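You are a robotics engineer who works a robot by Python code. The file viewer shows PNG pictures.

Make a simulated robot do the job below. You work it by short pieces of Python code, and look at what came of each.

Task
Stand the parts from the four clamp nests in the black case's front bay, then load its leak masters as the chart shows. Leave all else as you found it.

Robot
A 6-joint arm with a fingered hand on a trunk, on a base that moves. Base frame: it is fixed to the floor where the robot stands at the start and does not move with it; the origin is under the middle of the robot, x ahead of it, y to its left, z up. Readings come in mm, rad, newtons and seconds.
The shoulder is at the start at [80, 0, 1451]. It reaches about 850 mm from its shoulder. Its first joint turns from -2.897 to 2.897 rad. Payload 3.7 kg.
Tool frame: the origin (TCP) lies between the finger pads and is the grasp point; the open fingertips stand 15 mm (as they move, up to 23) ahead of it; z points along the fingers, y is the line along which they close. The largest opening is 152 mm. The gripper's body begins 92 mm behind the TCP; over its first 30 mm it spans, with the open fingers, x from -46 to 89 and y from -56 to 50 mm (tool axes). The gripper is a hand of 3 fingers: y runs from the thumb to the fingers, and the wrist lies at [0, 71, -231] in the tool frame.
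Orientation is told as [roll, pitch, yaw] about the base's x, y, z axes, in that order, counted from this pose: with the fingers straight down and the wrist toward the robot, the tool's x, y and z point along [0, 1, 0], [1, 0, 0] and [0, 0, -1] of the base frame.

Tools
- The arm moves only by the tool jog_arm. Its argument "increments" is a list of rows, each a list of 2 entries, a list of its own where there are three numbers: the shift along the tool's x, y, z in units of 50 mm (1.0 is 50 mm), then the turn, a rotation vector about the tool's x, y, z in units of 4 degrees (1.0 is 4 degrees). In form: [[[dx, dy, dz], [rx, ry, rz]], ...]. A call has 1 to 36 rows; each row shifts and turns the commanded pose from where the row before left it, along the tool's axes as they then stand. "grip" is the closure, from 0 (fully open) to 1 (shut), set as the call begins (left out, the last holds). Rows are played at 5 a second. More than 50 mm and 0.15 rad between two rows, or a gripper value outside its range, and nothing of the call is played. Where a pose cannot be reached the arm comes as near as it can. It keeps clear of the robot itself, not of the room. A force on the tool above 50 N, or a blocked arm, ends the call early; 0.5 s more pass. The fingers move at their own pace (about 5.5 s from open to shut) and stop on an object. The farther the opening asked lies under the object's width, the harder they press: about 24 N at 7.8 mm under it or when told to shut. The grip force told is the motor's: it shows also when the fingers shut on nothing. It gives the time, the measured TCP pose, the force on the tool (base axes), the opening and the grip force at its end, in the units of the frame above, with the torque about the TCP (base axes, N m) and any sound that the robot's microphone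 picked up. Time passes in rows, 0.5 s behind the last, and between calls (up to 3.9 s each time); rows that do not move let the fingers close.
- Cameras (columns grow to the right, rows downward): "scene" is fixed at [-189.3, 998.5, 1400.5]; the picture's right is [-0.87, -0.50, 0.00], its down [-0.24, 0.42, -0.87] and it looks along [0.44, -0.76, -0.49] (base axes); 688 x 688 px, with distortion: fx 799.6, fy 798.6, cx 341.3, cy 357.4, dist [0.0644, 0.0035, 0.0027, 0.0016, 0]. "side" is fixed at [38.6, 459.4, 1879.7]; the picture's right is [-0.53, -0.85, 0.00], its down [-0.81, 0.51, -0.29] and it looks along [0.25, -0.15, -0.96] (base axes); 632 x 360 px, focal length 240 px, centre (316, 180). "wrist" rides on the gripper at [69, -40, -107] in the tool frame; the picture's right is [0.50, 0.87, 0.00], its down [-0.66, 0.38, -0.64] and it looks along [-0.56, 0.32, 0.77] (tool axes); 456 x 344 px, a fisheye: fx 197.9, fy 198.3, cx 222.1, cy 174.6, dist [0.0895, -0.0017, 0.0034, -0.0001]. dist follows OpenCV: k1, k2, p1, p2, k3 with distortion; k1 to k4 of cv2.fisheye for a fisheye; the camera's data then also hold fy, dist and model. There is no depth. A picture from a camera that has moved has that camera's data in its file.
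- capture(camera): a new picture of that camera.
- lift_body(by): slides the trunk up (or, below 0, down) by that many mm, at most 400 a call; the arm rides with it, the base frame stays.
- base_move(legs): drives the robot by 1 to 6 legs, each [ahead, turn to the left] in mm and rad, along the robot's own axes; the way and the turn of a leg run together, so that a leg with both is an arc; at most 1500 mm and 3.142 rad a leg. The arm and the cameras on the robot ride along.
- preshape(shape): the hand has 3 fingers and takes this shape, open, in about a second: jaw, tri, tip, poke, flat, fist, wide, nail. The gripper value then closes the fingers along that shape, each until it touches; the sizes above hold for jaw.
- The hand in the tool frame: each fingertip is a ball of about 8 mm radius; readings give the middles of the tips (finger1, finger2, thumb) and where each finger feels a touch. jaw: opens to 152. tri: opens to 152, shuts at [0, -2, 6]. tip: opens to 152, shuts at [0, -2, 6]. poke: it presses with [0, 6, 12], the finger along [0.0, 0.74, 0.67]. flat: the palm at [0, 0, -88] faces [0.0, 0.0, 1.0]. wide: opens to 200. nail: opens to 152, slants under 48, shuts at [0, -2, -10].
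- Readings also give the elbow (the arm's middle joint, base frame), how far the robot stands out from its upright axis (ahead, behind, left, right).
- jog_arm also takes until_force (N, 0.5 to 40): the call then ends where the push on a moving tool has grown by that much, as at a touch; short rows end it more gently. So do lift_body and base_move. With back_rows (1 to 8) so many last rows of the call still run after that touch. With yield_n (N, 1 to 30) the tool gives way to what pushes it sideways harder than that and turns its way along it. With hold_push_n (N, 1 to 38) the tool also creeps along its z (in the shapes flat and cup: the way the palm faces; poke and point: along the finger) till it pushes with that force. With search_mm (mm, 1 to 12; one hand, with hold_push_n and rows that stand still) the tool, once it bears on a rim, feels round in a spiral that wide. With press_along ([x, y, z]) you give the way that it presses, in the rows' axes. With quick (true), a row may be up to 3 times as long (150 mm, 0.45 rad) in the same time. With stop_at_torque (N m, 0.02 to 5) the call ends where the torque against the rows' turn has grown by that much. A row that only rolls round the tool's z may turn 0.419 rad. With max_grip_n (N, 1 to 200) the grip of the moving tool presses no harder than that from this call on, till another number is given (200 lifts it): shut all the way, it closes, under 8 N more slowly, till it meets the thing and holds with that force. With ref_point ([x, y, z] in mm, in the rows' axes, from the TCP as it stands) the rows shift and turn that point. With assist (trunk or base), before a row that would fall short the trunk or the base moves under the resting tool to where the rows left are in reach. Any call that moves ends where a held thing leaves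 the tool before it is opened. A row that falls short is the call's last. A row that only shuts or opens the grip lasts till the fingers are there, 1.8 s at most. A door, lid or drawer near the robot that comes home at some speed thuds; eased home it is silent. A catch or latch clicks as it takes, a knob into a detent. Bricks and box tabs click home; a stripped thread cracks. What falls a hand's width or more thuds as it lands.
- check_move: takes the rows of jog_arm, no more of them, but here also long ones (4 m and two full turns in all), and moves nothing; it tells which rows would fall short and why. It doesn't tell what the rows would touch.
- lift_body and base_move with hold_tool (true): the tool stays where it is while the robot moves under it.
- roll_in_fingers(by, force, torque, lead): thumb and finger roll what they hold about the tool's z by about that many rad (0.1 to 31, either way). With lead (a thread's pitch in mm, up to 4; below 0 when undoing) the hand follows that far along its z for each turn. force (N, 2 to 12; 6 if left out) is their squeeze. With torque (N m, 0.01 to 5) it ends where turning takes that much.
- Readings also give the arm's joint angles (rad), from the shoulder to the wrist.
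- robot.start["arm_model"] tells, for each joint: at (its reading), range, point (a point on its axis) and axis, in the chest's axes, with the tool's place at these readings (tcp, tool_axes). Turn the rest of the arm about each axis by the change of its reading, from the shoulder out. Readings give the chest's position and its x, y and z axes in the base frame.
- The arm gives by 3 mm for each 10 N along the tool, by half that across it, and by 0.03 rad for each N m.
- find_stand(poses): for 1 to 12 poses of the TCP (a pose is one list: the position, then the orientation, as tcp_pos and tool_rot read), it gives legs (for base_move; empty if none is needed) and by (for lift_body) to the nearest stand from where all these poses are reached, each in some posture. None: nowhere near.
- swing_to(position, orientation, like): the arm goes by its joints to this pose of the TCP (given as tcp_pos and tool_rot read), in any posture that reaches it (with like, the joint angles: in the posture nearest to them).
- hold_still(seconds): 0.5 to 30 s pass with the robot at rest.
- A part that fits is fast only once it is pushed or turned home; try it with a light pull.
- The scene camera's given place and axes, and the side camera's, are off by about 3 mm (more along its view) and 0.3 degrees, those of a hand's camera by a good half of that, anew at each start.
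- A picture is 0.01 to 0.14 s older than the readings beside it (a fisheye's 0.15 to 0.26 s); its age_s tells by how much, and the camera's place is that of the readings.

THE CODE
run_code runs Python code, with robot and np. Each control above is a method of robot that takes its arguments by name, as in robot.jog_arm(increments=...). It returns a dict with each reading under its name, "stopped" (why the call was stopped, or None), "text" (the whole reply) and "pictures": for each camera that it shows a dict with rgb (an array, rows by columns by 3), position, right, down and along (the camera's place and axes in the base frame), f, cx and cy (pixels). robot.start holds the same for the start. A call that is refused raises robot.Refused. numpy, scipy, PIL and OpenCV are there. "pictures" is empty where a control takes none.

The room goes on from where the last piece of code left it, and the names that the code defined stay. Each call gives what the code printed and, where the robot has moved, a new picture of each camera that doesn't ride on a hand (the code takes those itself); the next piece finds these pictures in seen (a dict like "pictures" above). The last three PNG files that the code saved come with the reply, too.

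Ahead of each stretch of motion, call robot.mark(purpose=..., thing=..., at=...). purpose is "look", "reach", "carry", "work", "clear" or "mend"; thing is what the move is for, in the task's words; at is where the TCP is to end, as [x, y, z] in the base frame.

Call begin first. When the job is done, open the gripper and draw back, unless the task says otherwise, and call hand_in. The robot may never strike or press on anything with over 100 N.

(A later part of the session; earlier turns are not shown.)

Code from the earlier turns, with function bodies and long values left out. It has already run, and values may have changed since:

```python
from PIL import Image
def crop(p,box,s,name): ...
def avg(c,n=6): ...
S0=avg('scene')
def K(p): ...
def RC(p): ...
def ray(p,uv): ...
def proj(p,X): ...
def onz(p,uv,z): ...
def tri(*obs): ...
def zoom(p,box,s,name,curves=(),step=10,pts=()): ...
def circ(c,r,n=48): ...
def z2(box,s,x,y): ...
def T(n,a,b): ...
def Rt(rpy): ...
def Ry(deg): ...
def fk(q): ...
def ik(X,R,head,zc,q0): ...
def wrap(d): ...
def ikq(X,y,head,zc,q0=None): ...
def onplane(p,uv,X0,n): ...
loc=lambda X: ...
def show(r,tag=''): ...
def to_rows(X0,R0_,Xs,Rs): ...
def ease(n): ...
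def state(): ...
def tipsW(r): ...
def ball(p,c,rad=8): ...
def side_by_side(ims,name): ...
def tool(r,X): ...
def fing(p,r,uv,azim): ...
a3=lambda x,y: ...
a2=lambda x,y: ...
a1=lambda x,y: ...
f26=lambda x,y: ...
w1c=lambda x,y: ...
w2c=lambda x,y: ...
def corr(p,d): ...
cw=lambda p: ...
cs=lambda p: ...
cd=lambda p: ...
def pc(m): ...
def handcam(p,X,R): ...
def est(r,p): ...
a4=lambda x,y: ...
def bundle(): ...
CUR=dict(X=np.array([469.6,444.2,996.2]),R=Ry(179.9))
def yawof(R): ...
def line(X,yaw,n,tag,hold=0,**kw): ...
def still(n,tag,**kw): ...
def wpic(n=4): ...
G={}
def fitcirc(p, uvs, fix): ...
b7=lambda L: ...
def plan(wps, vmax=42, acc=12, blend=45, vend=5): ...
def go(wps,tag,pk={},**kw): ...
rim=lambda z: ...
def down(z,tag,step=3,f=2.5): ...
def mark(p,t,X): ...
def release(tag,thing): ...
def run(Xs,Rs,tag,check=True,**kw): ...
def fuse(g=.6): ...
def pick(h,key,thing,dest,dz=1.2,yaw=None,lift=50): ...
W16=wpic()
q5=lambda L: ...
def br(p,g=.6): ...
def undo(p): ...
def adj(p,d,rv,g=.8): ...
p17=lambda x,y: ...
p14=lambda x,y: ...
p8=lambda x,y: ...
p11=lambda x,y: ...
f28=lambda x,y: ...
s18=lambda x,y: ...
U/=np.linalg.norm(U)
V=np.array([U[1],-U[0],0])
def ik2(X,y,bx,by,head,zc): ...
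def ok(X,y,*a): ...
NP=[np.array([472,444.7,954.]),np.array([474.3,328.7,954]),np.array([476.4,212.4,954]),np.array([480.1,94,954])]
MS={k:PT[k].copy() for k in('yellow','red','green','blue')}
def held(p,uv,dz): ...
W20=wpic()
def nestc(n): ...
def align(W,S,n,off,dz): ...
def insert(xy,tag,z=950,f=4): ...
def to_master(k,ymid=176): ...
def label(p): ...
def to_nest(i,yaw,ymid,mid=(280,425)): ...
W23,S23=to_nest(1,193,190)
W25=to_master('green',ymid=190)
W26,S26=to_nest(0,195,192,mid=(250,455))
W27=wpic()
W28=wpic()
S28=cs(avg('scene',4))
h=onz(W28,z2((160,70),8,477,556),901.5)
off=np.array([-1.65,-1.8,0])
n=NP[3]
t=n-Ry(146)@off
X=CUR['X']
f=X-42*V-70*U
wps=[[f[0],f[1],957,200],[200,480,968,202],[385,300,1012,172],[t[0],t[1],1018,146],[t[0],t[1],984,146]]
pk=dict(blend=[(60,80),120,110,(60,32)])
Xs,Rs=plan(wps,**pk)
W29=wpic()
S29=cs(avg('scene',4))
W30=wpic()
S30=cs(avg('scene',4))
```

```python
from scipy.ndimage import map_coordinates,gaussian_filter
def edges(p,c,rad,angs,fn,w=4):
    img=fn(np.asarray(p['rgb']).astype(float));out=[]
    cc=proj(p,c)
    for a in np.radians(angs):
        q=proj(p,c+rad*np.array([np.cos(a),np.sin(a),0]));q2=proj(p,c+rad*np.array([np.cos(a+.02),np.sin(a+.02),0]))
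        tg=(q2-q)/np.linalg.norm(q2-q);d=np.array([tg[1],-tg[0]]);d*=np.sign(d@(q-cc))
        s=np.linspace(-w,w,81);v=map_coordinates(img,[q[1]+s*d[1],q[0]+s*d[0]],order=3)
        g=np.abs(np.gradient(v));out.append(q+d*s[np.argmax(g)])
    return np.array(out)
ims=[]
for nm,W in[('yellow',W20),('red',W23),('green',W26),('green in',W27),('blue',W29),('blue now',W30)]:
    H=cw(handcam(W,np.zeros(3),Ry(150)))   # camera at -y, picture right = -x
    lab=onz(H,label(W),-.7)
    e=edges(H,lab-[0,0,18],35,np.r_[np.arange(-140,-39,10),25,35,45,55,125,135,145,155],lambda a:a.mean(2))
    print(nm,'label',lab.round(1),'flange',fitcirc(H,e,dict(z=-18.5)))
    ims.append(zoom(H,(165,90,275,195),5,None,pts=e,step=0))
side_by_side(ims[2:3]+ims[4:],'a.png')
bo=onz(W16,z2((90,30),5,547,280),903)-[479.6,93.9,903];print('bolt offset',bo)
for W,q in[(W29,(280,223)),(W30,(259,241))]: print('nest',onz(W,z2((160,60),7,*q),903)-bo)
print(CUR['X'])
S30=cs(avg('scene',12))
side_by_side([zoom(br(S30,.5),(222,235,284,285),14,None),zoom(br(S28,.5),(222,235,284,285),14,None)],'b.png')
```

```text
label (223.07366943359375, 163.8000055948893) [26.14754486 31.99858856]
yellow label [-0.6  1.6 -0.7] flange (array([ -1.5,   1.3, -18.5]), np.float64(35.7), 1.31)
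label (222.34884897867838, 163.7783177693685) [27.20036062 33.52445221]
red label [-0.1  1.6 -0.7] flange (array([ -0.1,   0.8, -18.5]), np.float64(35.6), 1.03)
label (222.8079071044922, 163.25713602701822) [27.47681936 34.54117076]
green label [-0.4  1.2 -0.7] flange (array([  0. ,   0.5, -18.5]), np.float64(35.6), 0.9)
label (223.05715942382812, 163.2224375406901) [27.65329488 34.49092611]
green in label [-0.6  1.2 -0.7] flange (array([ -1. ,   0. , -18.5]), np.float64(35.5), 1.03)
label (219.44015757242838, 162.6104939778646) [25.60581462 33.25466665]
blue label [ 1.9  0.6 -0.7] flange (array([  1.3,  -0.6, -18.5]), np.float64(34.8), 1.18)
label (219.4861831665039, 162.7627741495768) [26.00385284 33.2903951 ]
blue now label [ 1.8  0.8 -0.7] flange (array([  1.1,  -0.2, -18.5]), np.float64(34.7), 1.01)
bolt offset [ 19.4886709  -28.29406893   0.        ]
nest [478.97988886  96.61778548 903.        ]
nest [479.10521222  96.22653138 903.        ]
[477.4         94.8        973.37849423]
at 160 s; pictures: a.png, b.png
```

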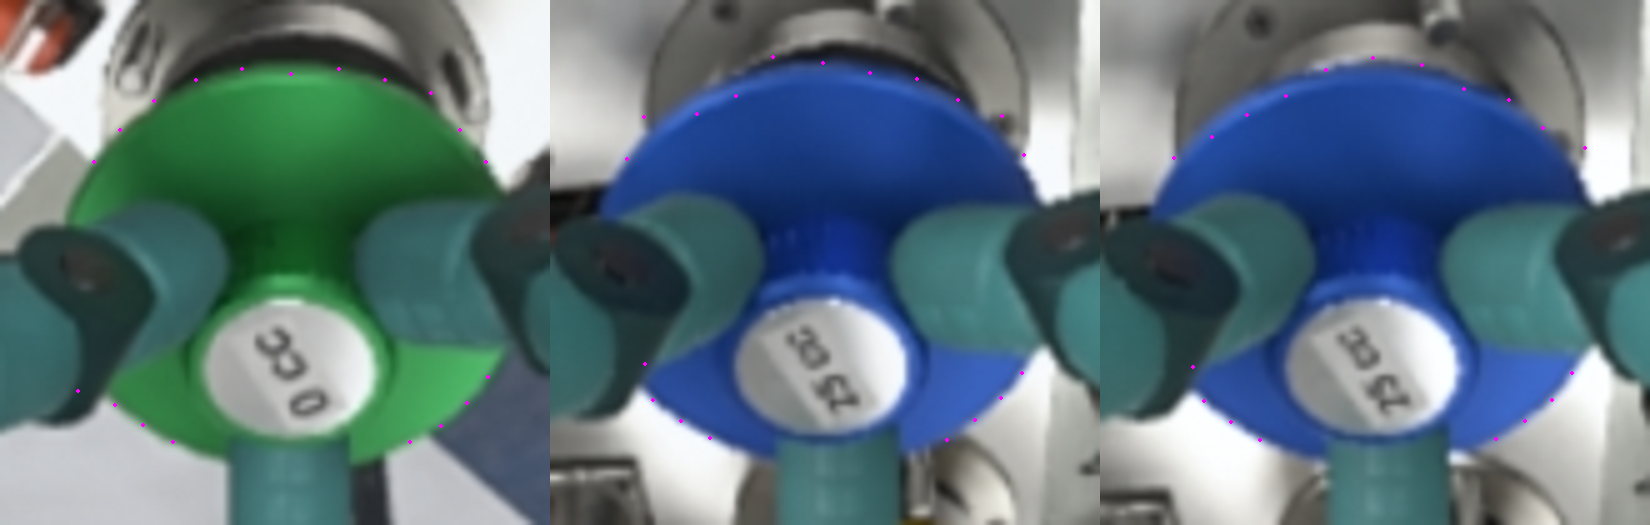

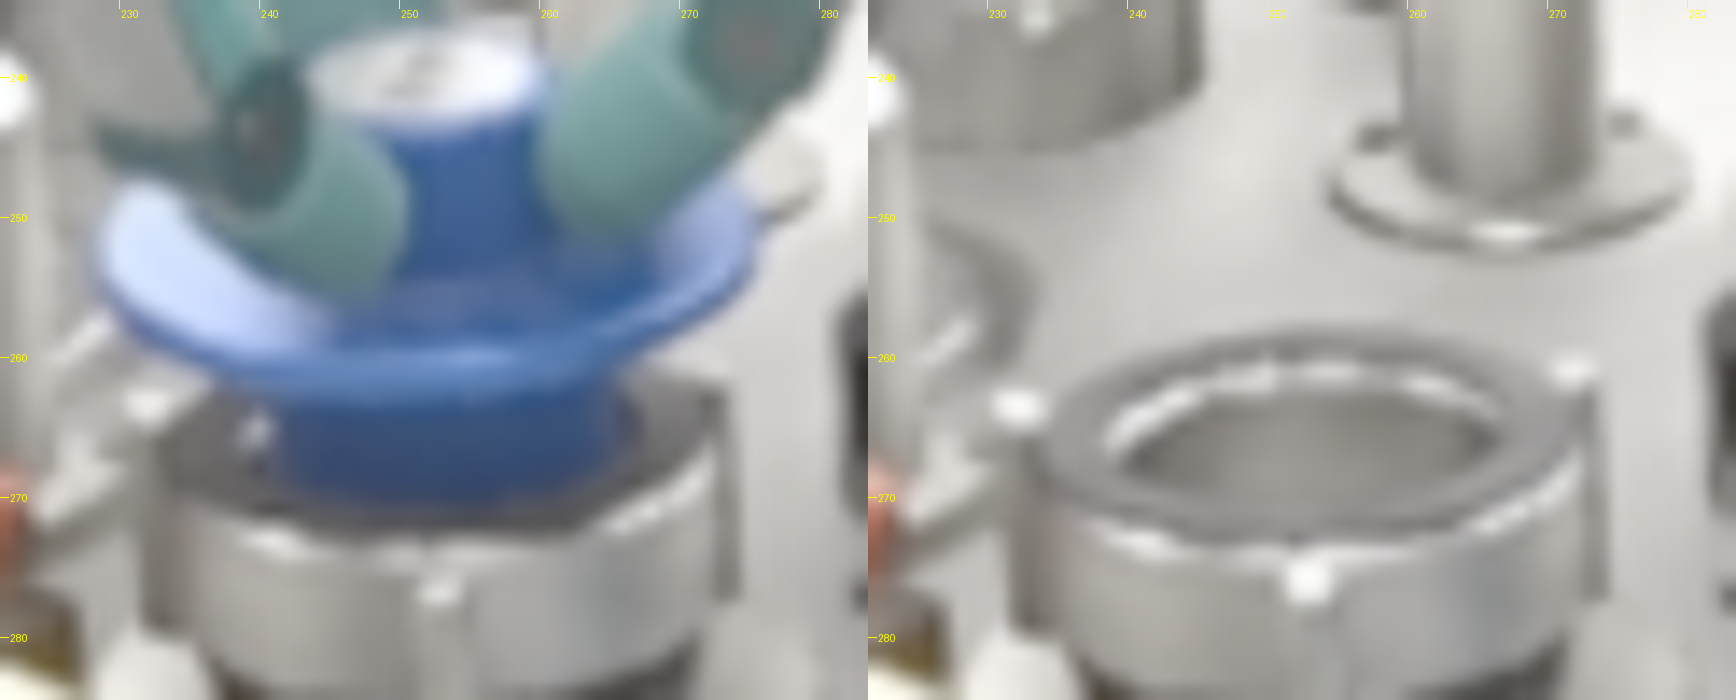

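```python
X0=CUR['X'].copy();xy=X0[:2]+[.5,1.3]
Xs=[np.r_[xy,z] for z in(X0[2],971.5,968.5,965,961,958,955.5,953,950.5)]
r=run(Xs,[CUR['R']]*len(Xs),'seat blue',until_force=5)
W31=wpic();S31=cs(avg('scene',4));align(W31,S31,NP[3],off,.5)
```

```text
seat blue t 162.3 stop: stopped in row 9: the force on the tool changed by as much as was asked; the commanded pose now lies on the row's line, as far along as the tool got tcp [477.7, 95.0, 955.8] rot [-0.002, -0.003, 2.55] F [-0.2, 0.3, 0.3] T [0.05, -0.03, -0.01] w 25.3 ff 19.6
    q [1.248, 0.377, 0.0, 1.906, -0.375, -1.672, -2.693] elbow [197.3, 130.4, 1041.8] chest [16.9, 52.0, 1344.8] tips [[14.9, 8.6, 5.5], [-17.1, 9.6, 5.7], [0.4, -21.4, 4.5]]
     {'touch': [[10.5, 6.0, 5.7], [-13.2, 7.3, 5.7], [0.1, -15.7, 4.8]], "joints allow a turn about the tool's z of": [0.873, -0.349], 'stopped in row 9': "the force on the tool changed by as much as was asked; the commanded pose now lies on the row's line, as far along as the tool got"}
    measured-commanded [ 0.7 -1.2  5.3] [0.0033 0.0006 0.0009]
at 162 s; pictures: scene, side, a.png
```

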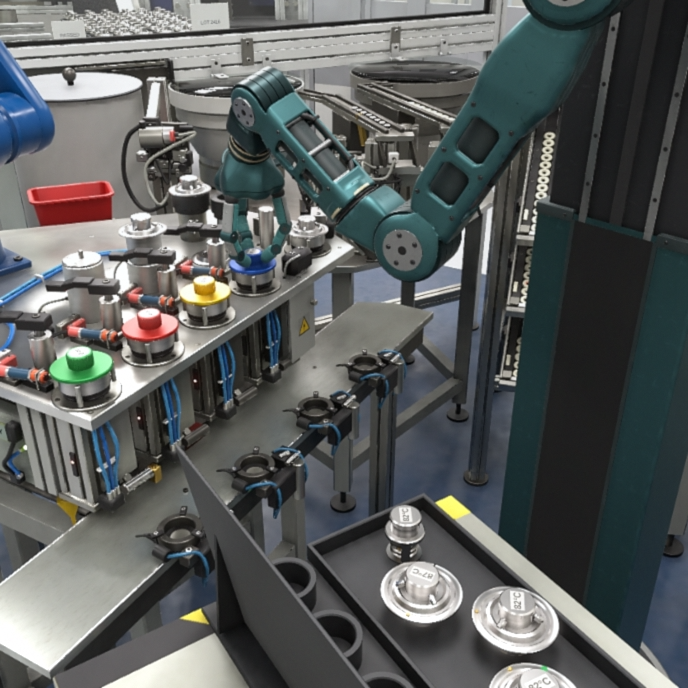

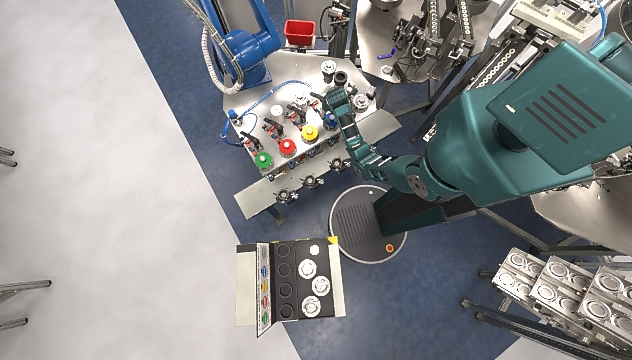

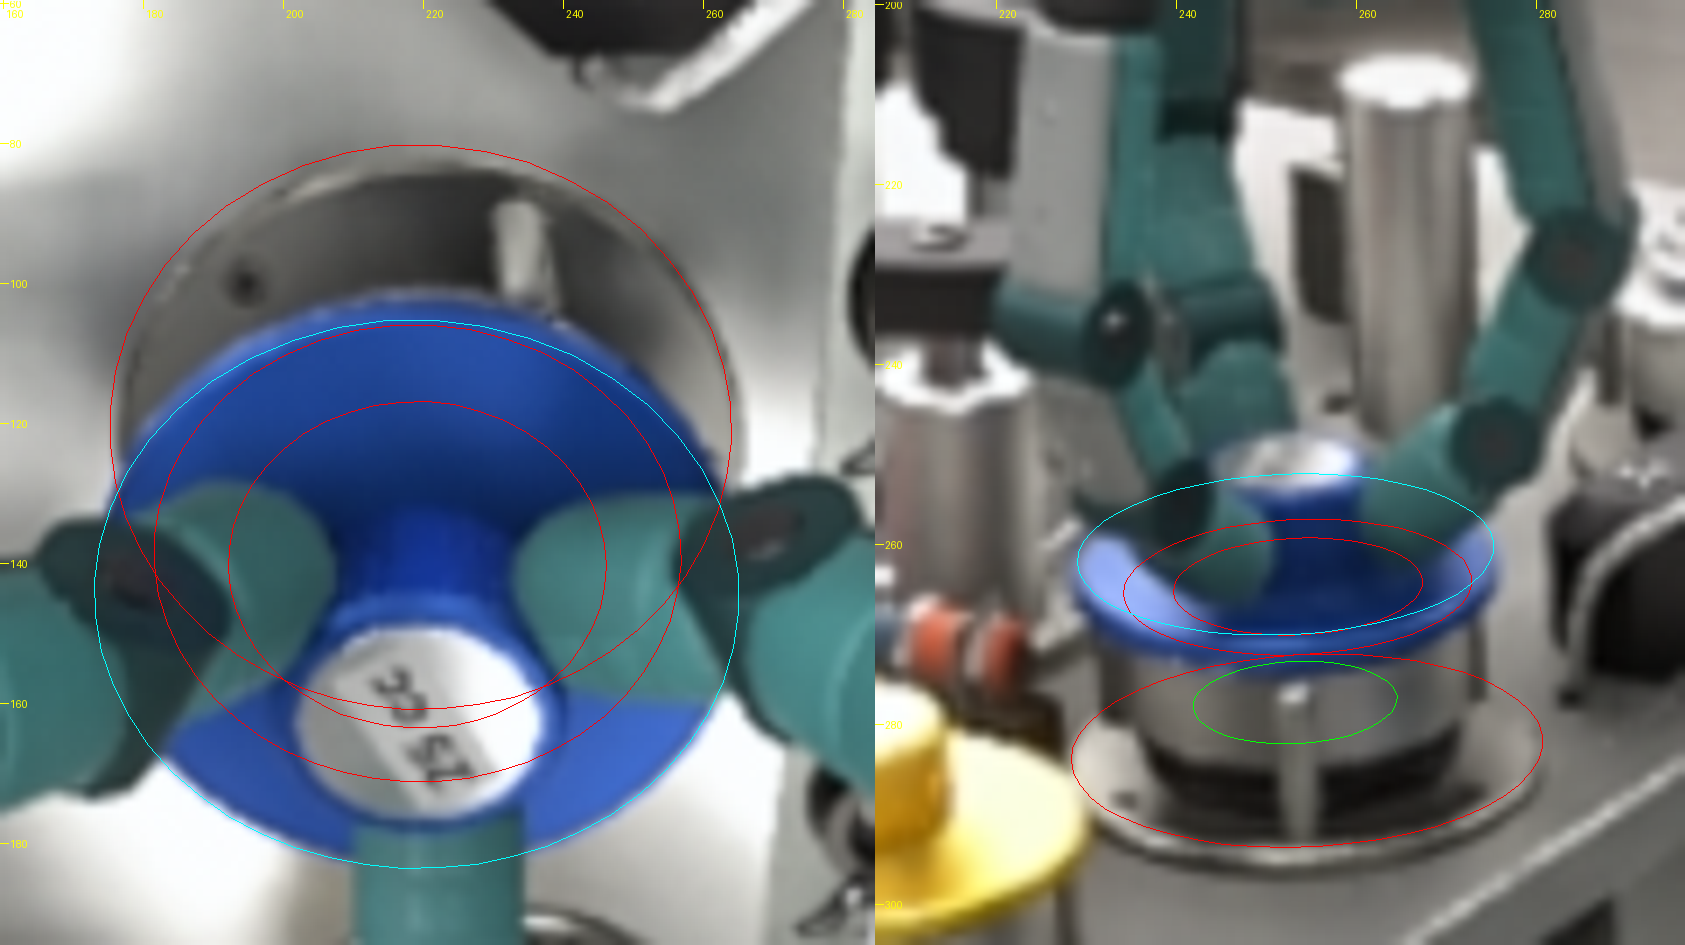

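```python
r=release('open blue','blue leak master')
assert r['width']>40
X=CUR['X'].copy();mark('clear','blue leak master',X+[0,0,190])
r=line(X+[0,0,45],None,4,'up')
r=line(X+[0,0,90],150,5,'up, opening',grip=0.0)
r=show(robot.lift_body(by=100),'clear')
SF=avg('scene',6);DF=avg('side',6);WF=avg('wrist',3)
zoom(SF,(20,160,350,425),4,'a.png',step=0)
d1=np.abs(SF['rgb']/SF['rgb'].mean()*S0['rgb'].mean()-S0['rgb']).max(2)
side_by_side([Image.fromarray(np.clip(d1*3,0,255).astype('uint8')).convert('RGB'),zoom(DF,(228,228,352,345),6,None,step=0)],'b.png')
zoom(WF,(0,0,456,344),2.5,'c.png',step=0)
```

```text
open blue t 163.8 stop: None tcp [477.8, 95.0, 955.7] rot [0.001, -0.002, 2.552] F [0.0, -1.0, 0.7] T [0.02, 0.04, 0.03] w 49.6 ff 0.1
    q [1.246, 0.377, 0.0, 1.904, -0.377, -1.672, -2.693] elbow [197.3, 130.4, 1041.8] chest [17.1, 52.0, 1344.8] tips [[27.2, 16.1, 6.1], [-30.0, 18.4, 6.1], [-0.1, -31.3, 7.3]]
     {'mean force': [0.13, 0.08, 0.99], 'touch': [[26.6, 15.6, 15.5], None, None], "joints allow a turn about the tool's z of": [0.873, -0.349]}
    measured-commanded [ 0.1 -0.9 -0. ] [-0.0003  0.0021  0.0027]
up t 165.0 stop: None tcp [477.4, 95.8, 999.0] rot [-0.001, 0.0, 2.552] F [-0.2, -0.4, 0.0] T [0.02, 0.01, 0.0] w 48.0 ff 0.0
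    q [1.246, 0.454, 0.0, 1.977, -0.387, -1.81, -2.749] elbow [222.0, 132.8, 1056.1] chest [17.2, 52.0, 1344.8] tips [[27.1, 15.2, 5.8], [-28.1, 15.9, 5.9], [-0.1, -31.3, 7.3]]
     {"joints allow a turn about the tool's z of": [0.524, -0.349]}
    measured-commanded [-0.1 -0.4 -1.8] [ 0.0011 -0.0004  0.0017]
up, opening t 166.5 stop: None tcp [477.1, 96.4, 1045.1] rot [0.003, 0.006, 2.614] F [-0.8, 0.1, 0.2] T [0.01, 0.01, 0.01] w 145.8 ff 0.0
    q [1.253, 0.545, 0.0, 2.037, -0.363, -1.93, -2.848] elbow [246.4, 129.1, 1073.8] chest [17.2, 52.0, 1344.8] tips [[72.4, 42.4, 5.8], [-73.4, 41.6, 6.8], [-0.2, -84.1, 6.3]]
     {"joints allow a turn about the tool's z of": [0.349, -0.175]}
    measured-commanded [-0.  -0.6 -0.7] [-0.0041 -0.0041 -0.0038]
clear t 168.2 stop: None tcp [477.1, 97.0, 1144.6] rot [0.003, 0.004, 2.614] F [-0.8, -0.1, -0.5] T [-0.02, 0.0, 0.0] w 150.7 ff 0.0
    q [1.253, 0.543, 0.0, 2.039, -0.363, -1.93, -2.847] elbow [246.2, 131.9, 1175.6] chest [16.1, 53.5, 1445.6] tips [[72.4, 42.4, 5.8], [-73.4, 41.6, 6.8], [-0.2, -85.8, 6.4]]
at 168 s; pictures: scene, side, a.png, b.png, c.png
```

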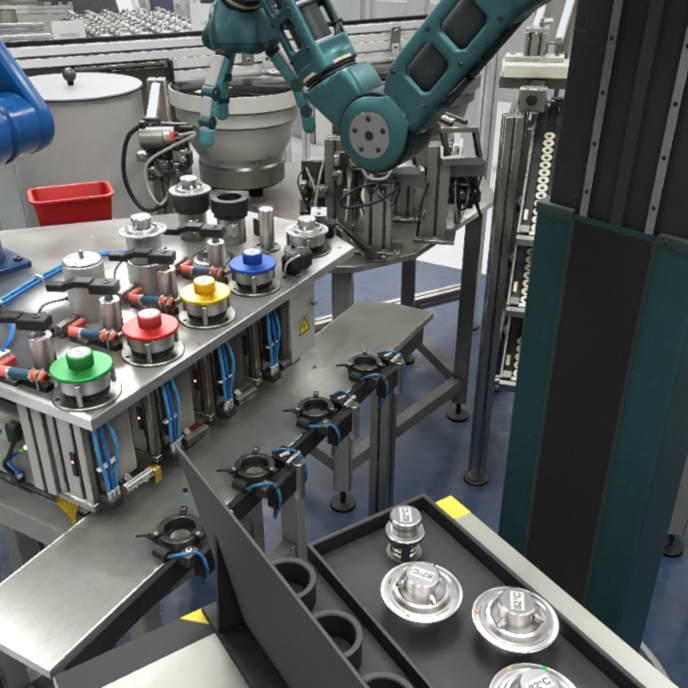

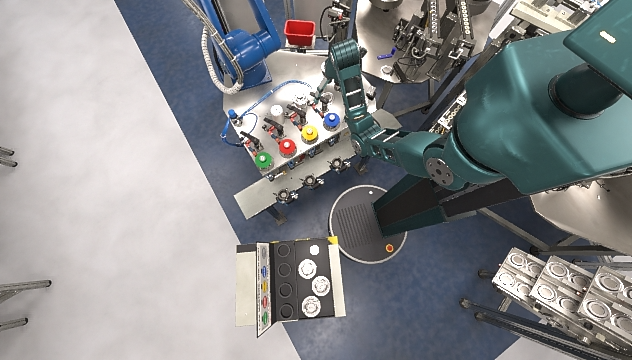

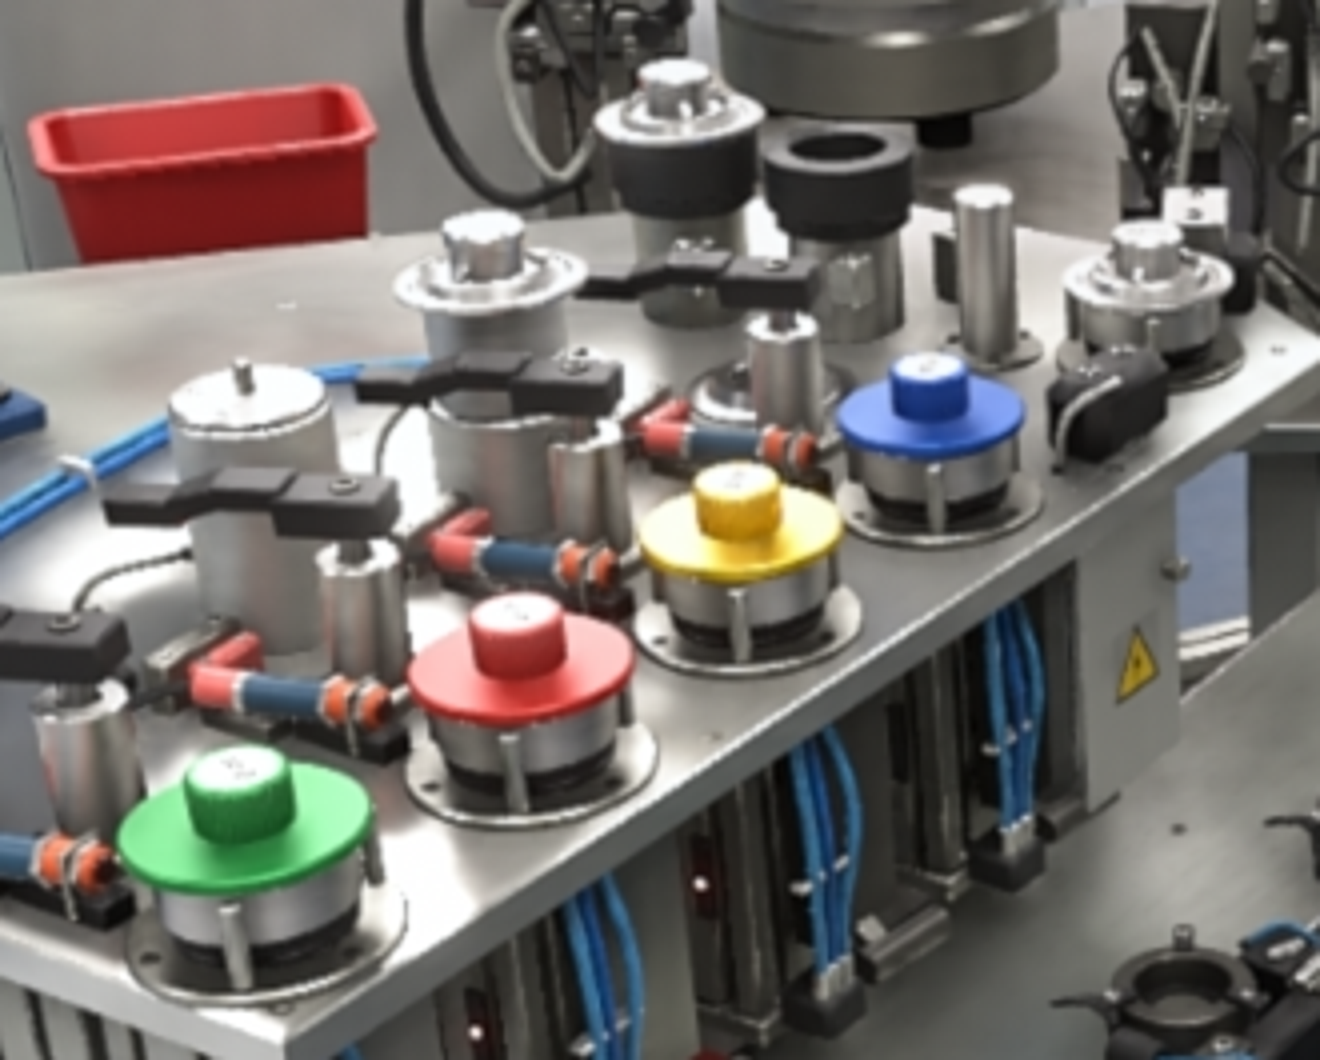

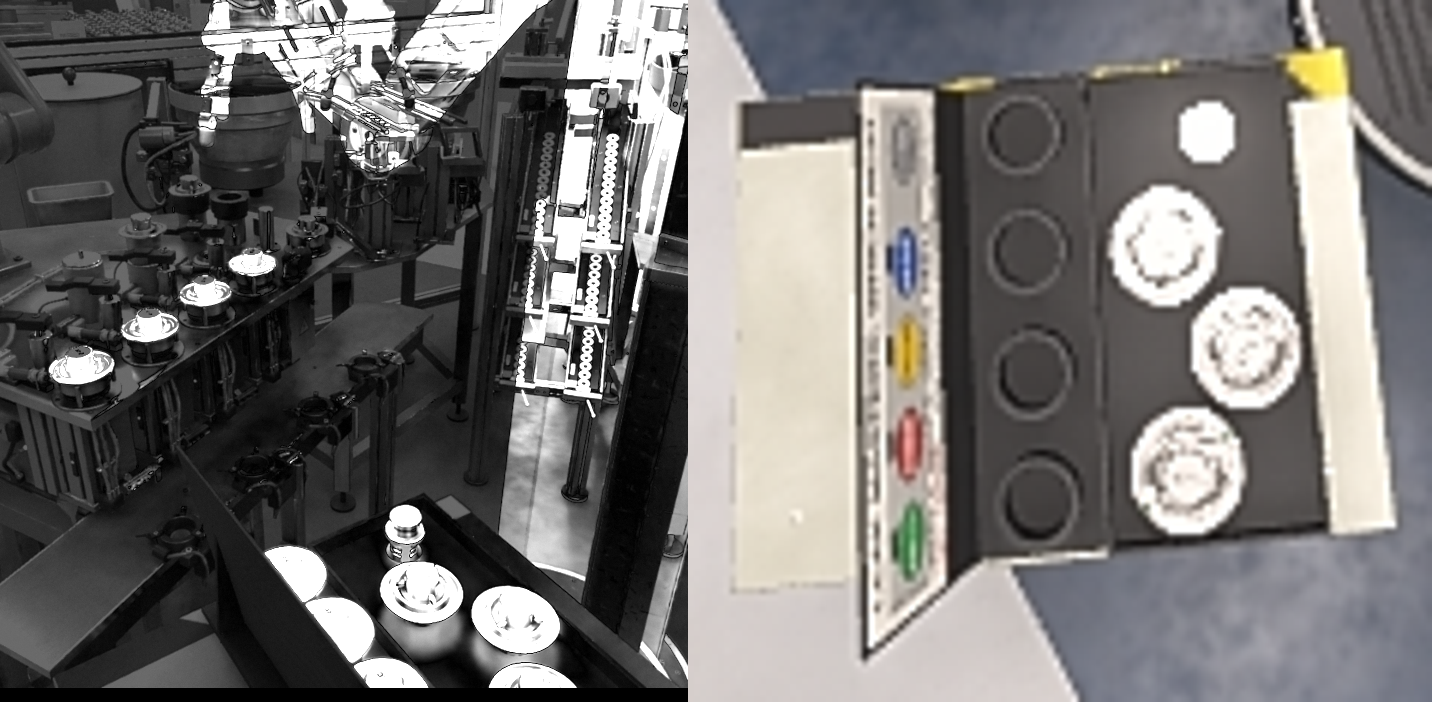

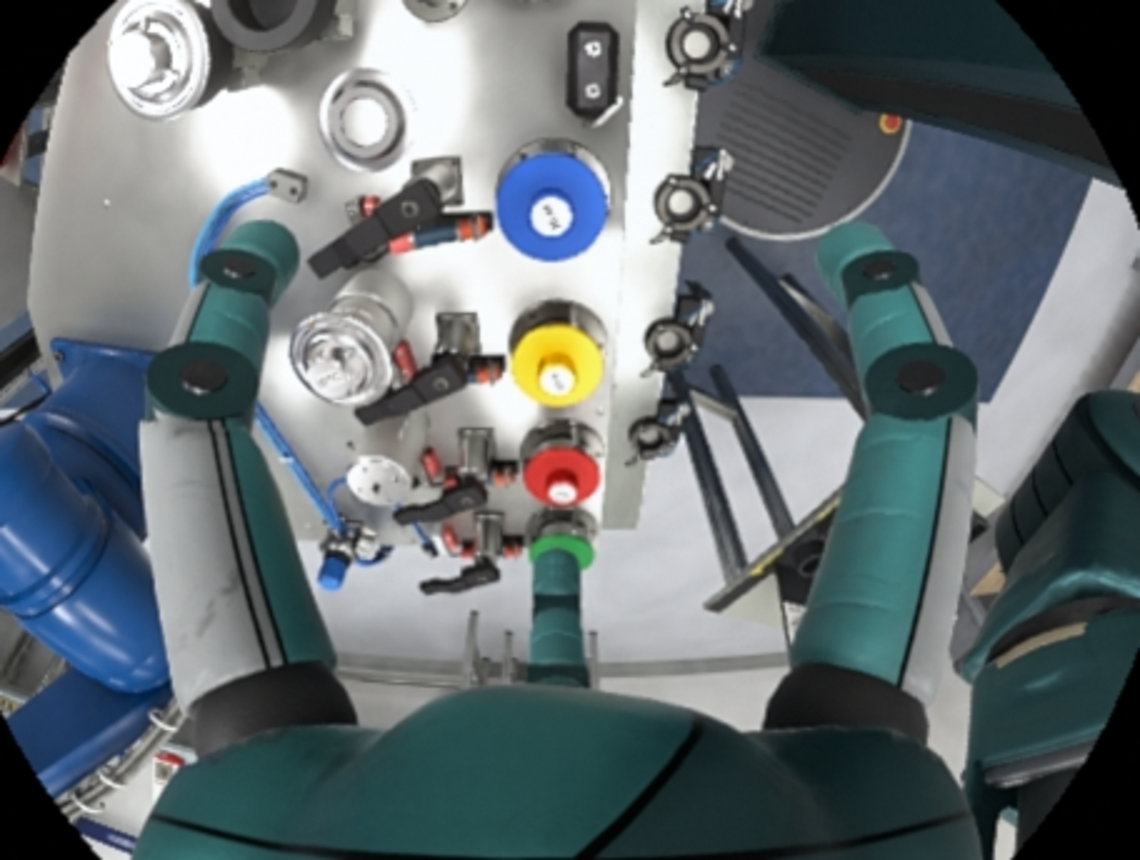

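Request:
hand_in()

```text
Handed in.
```

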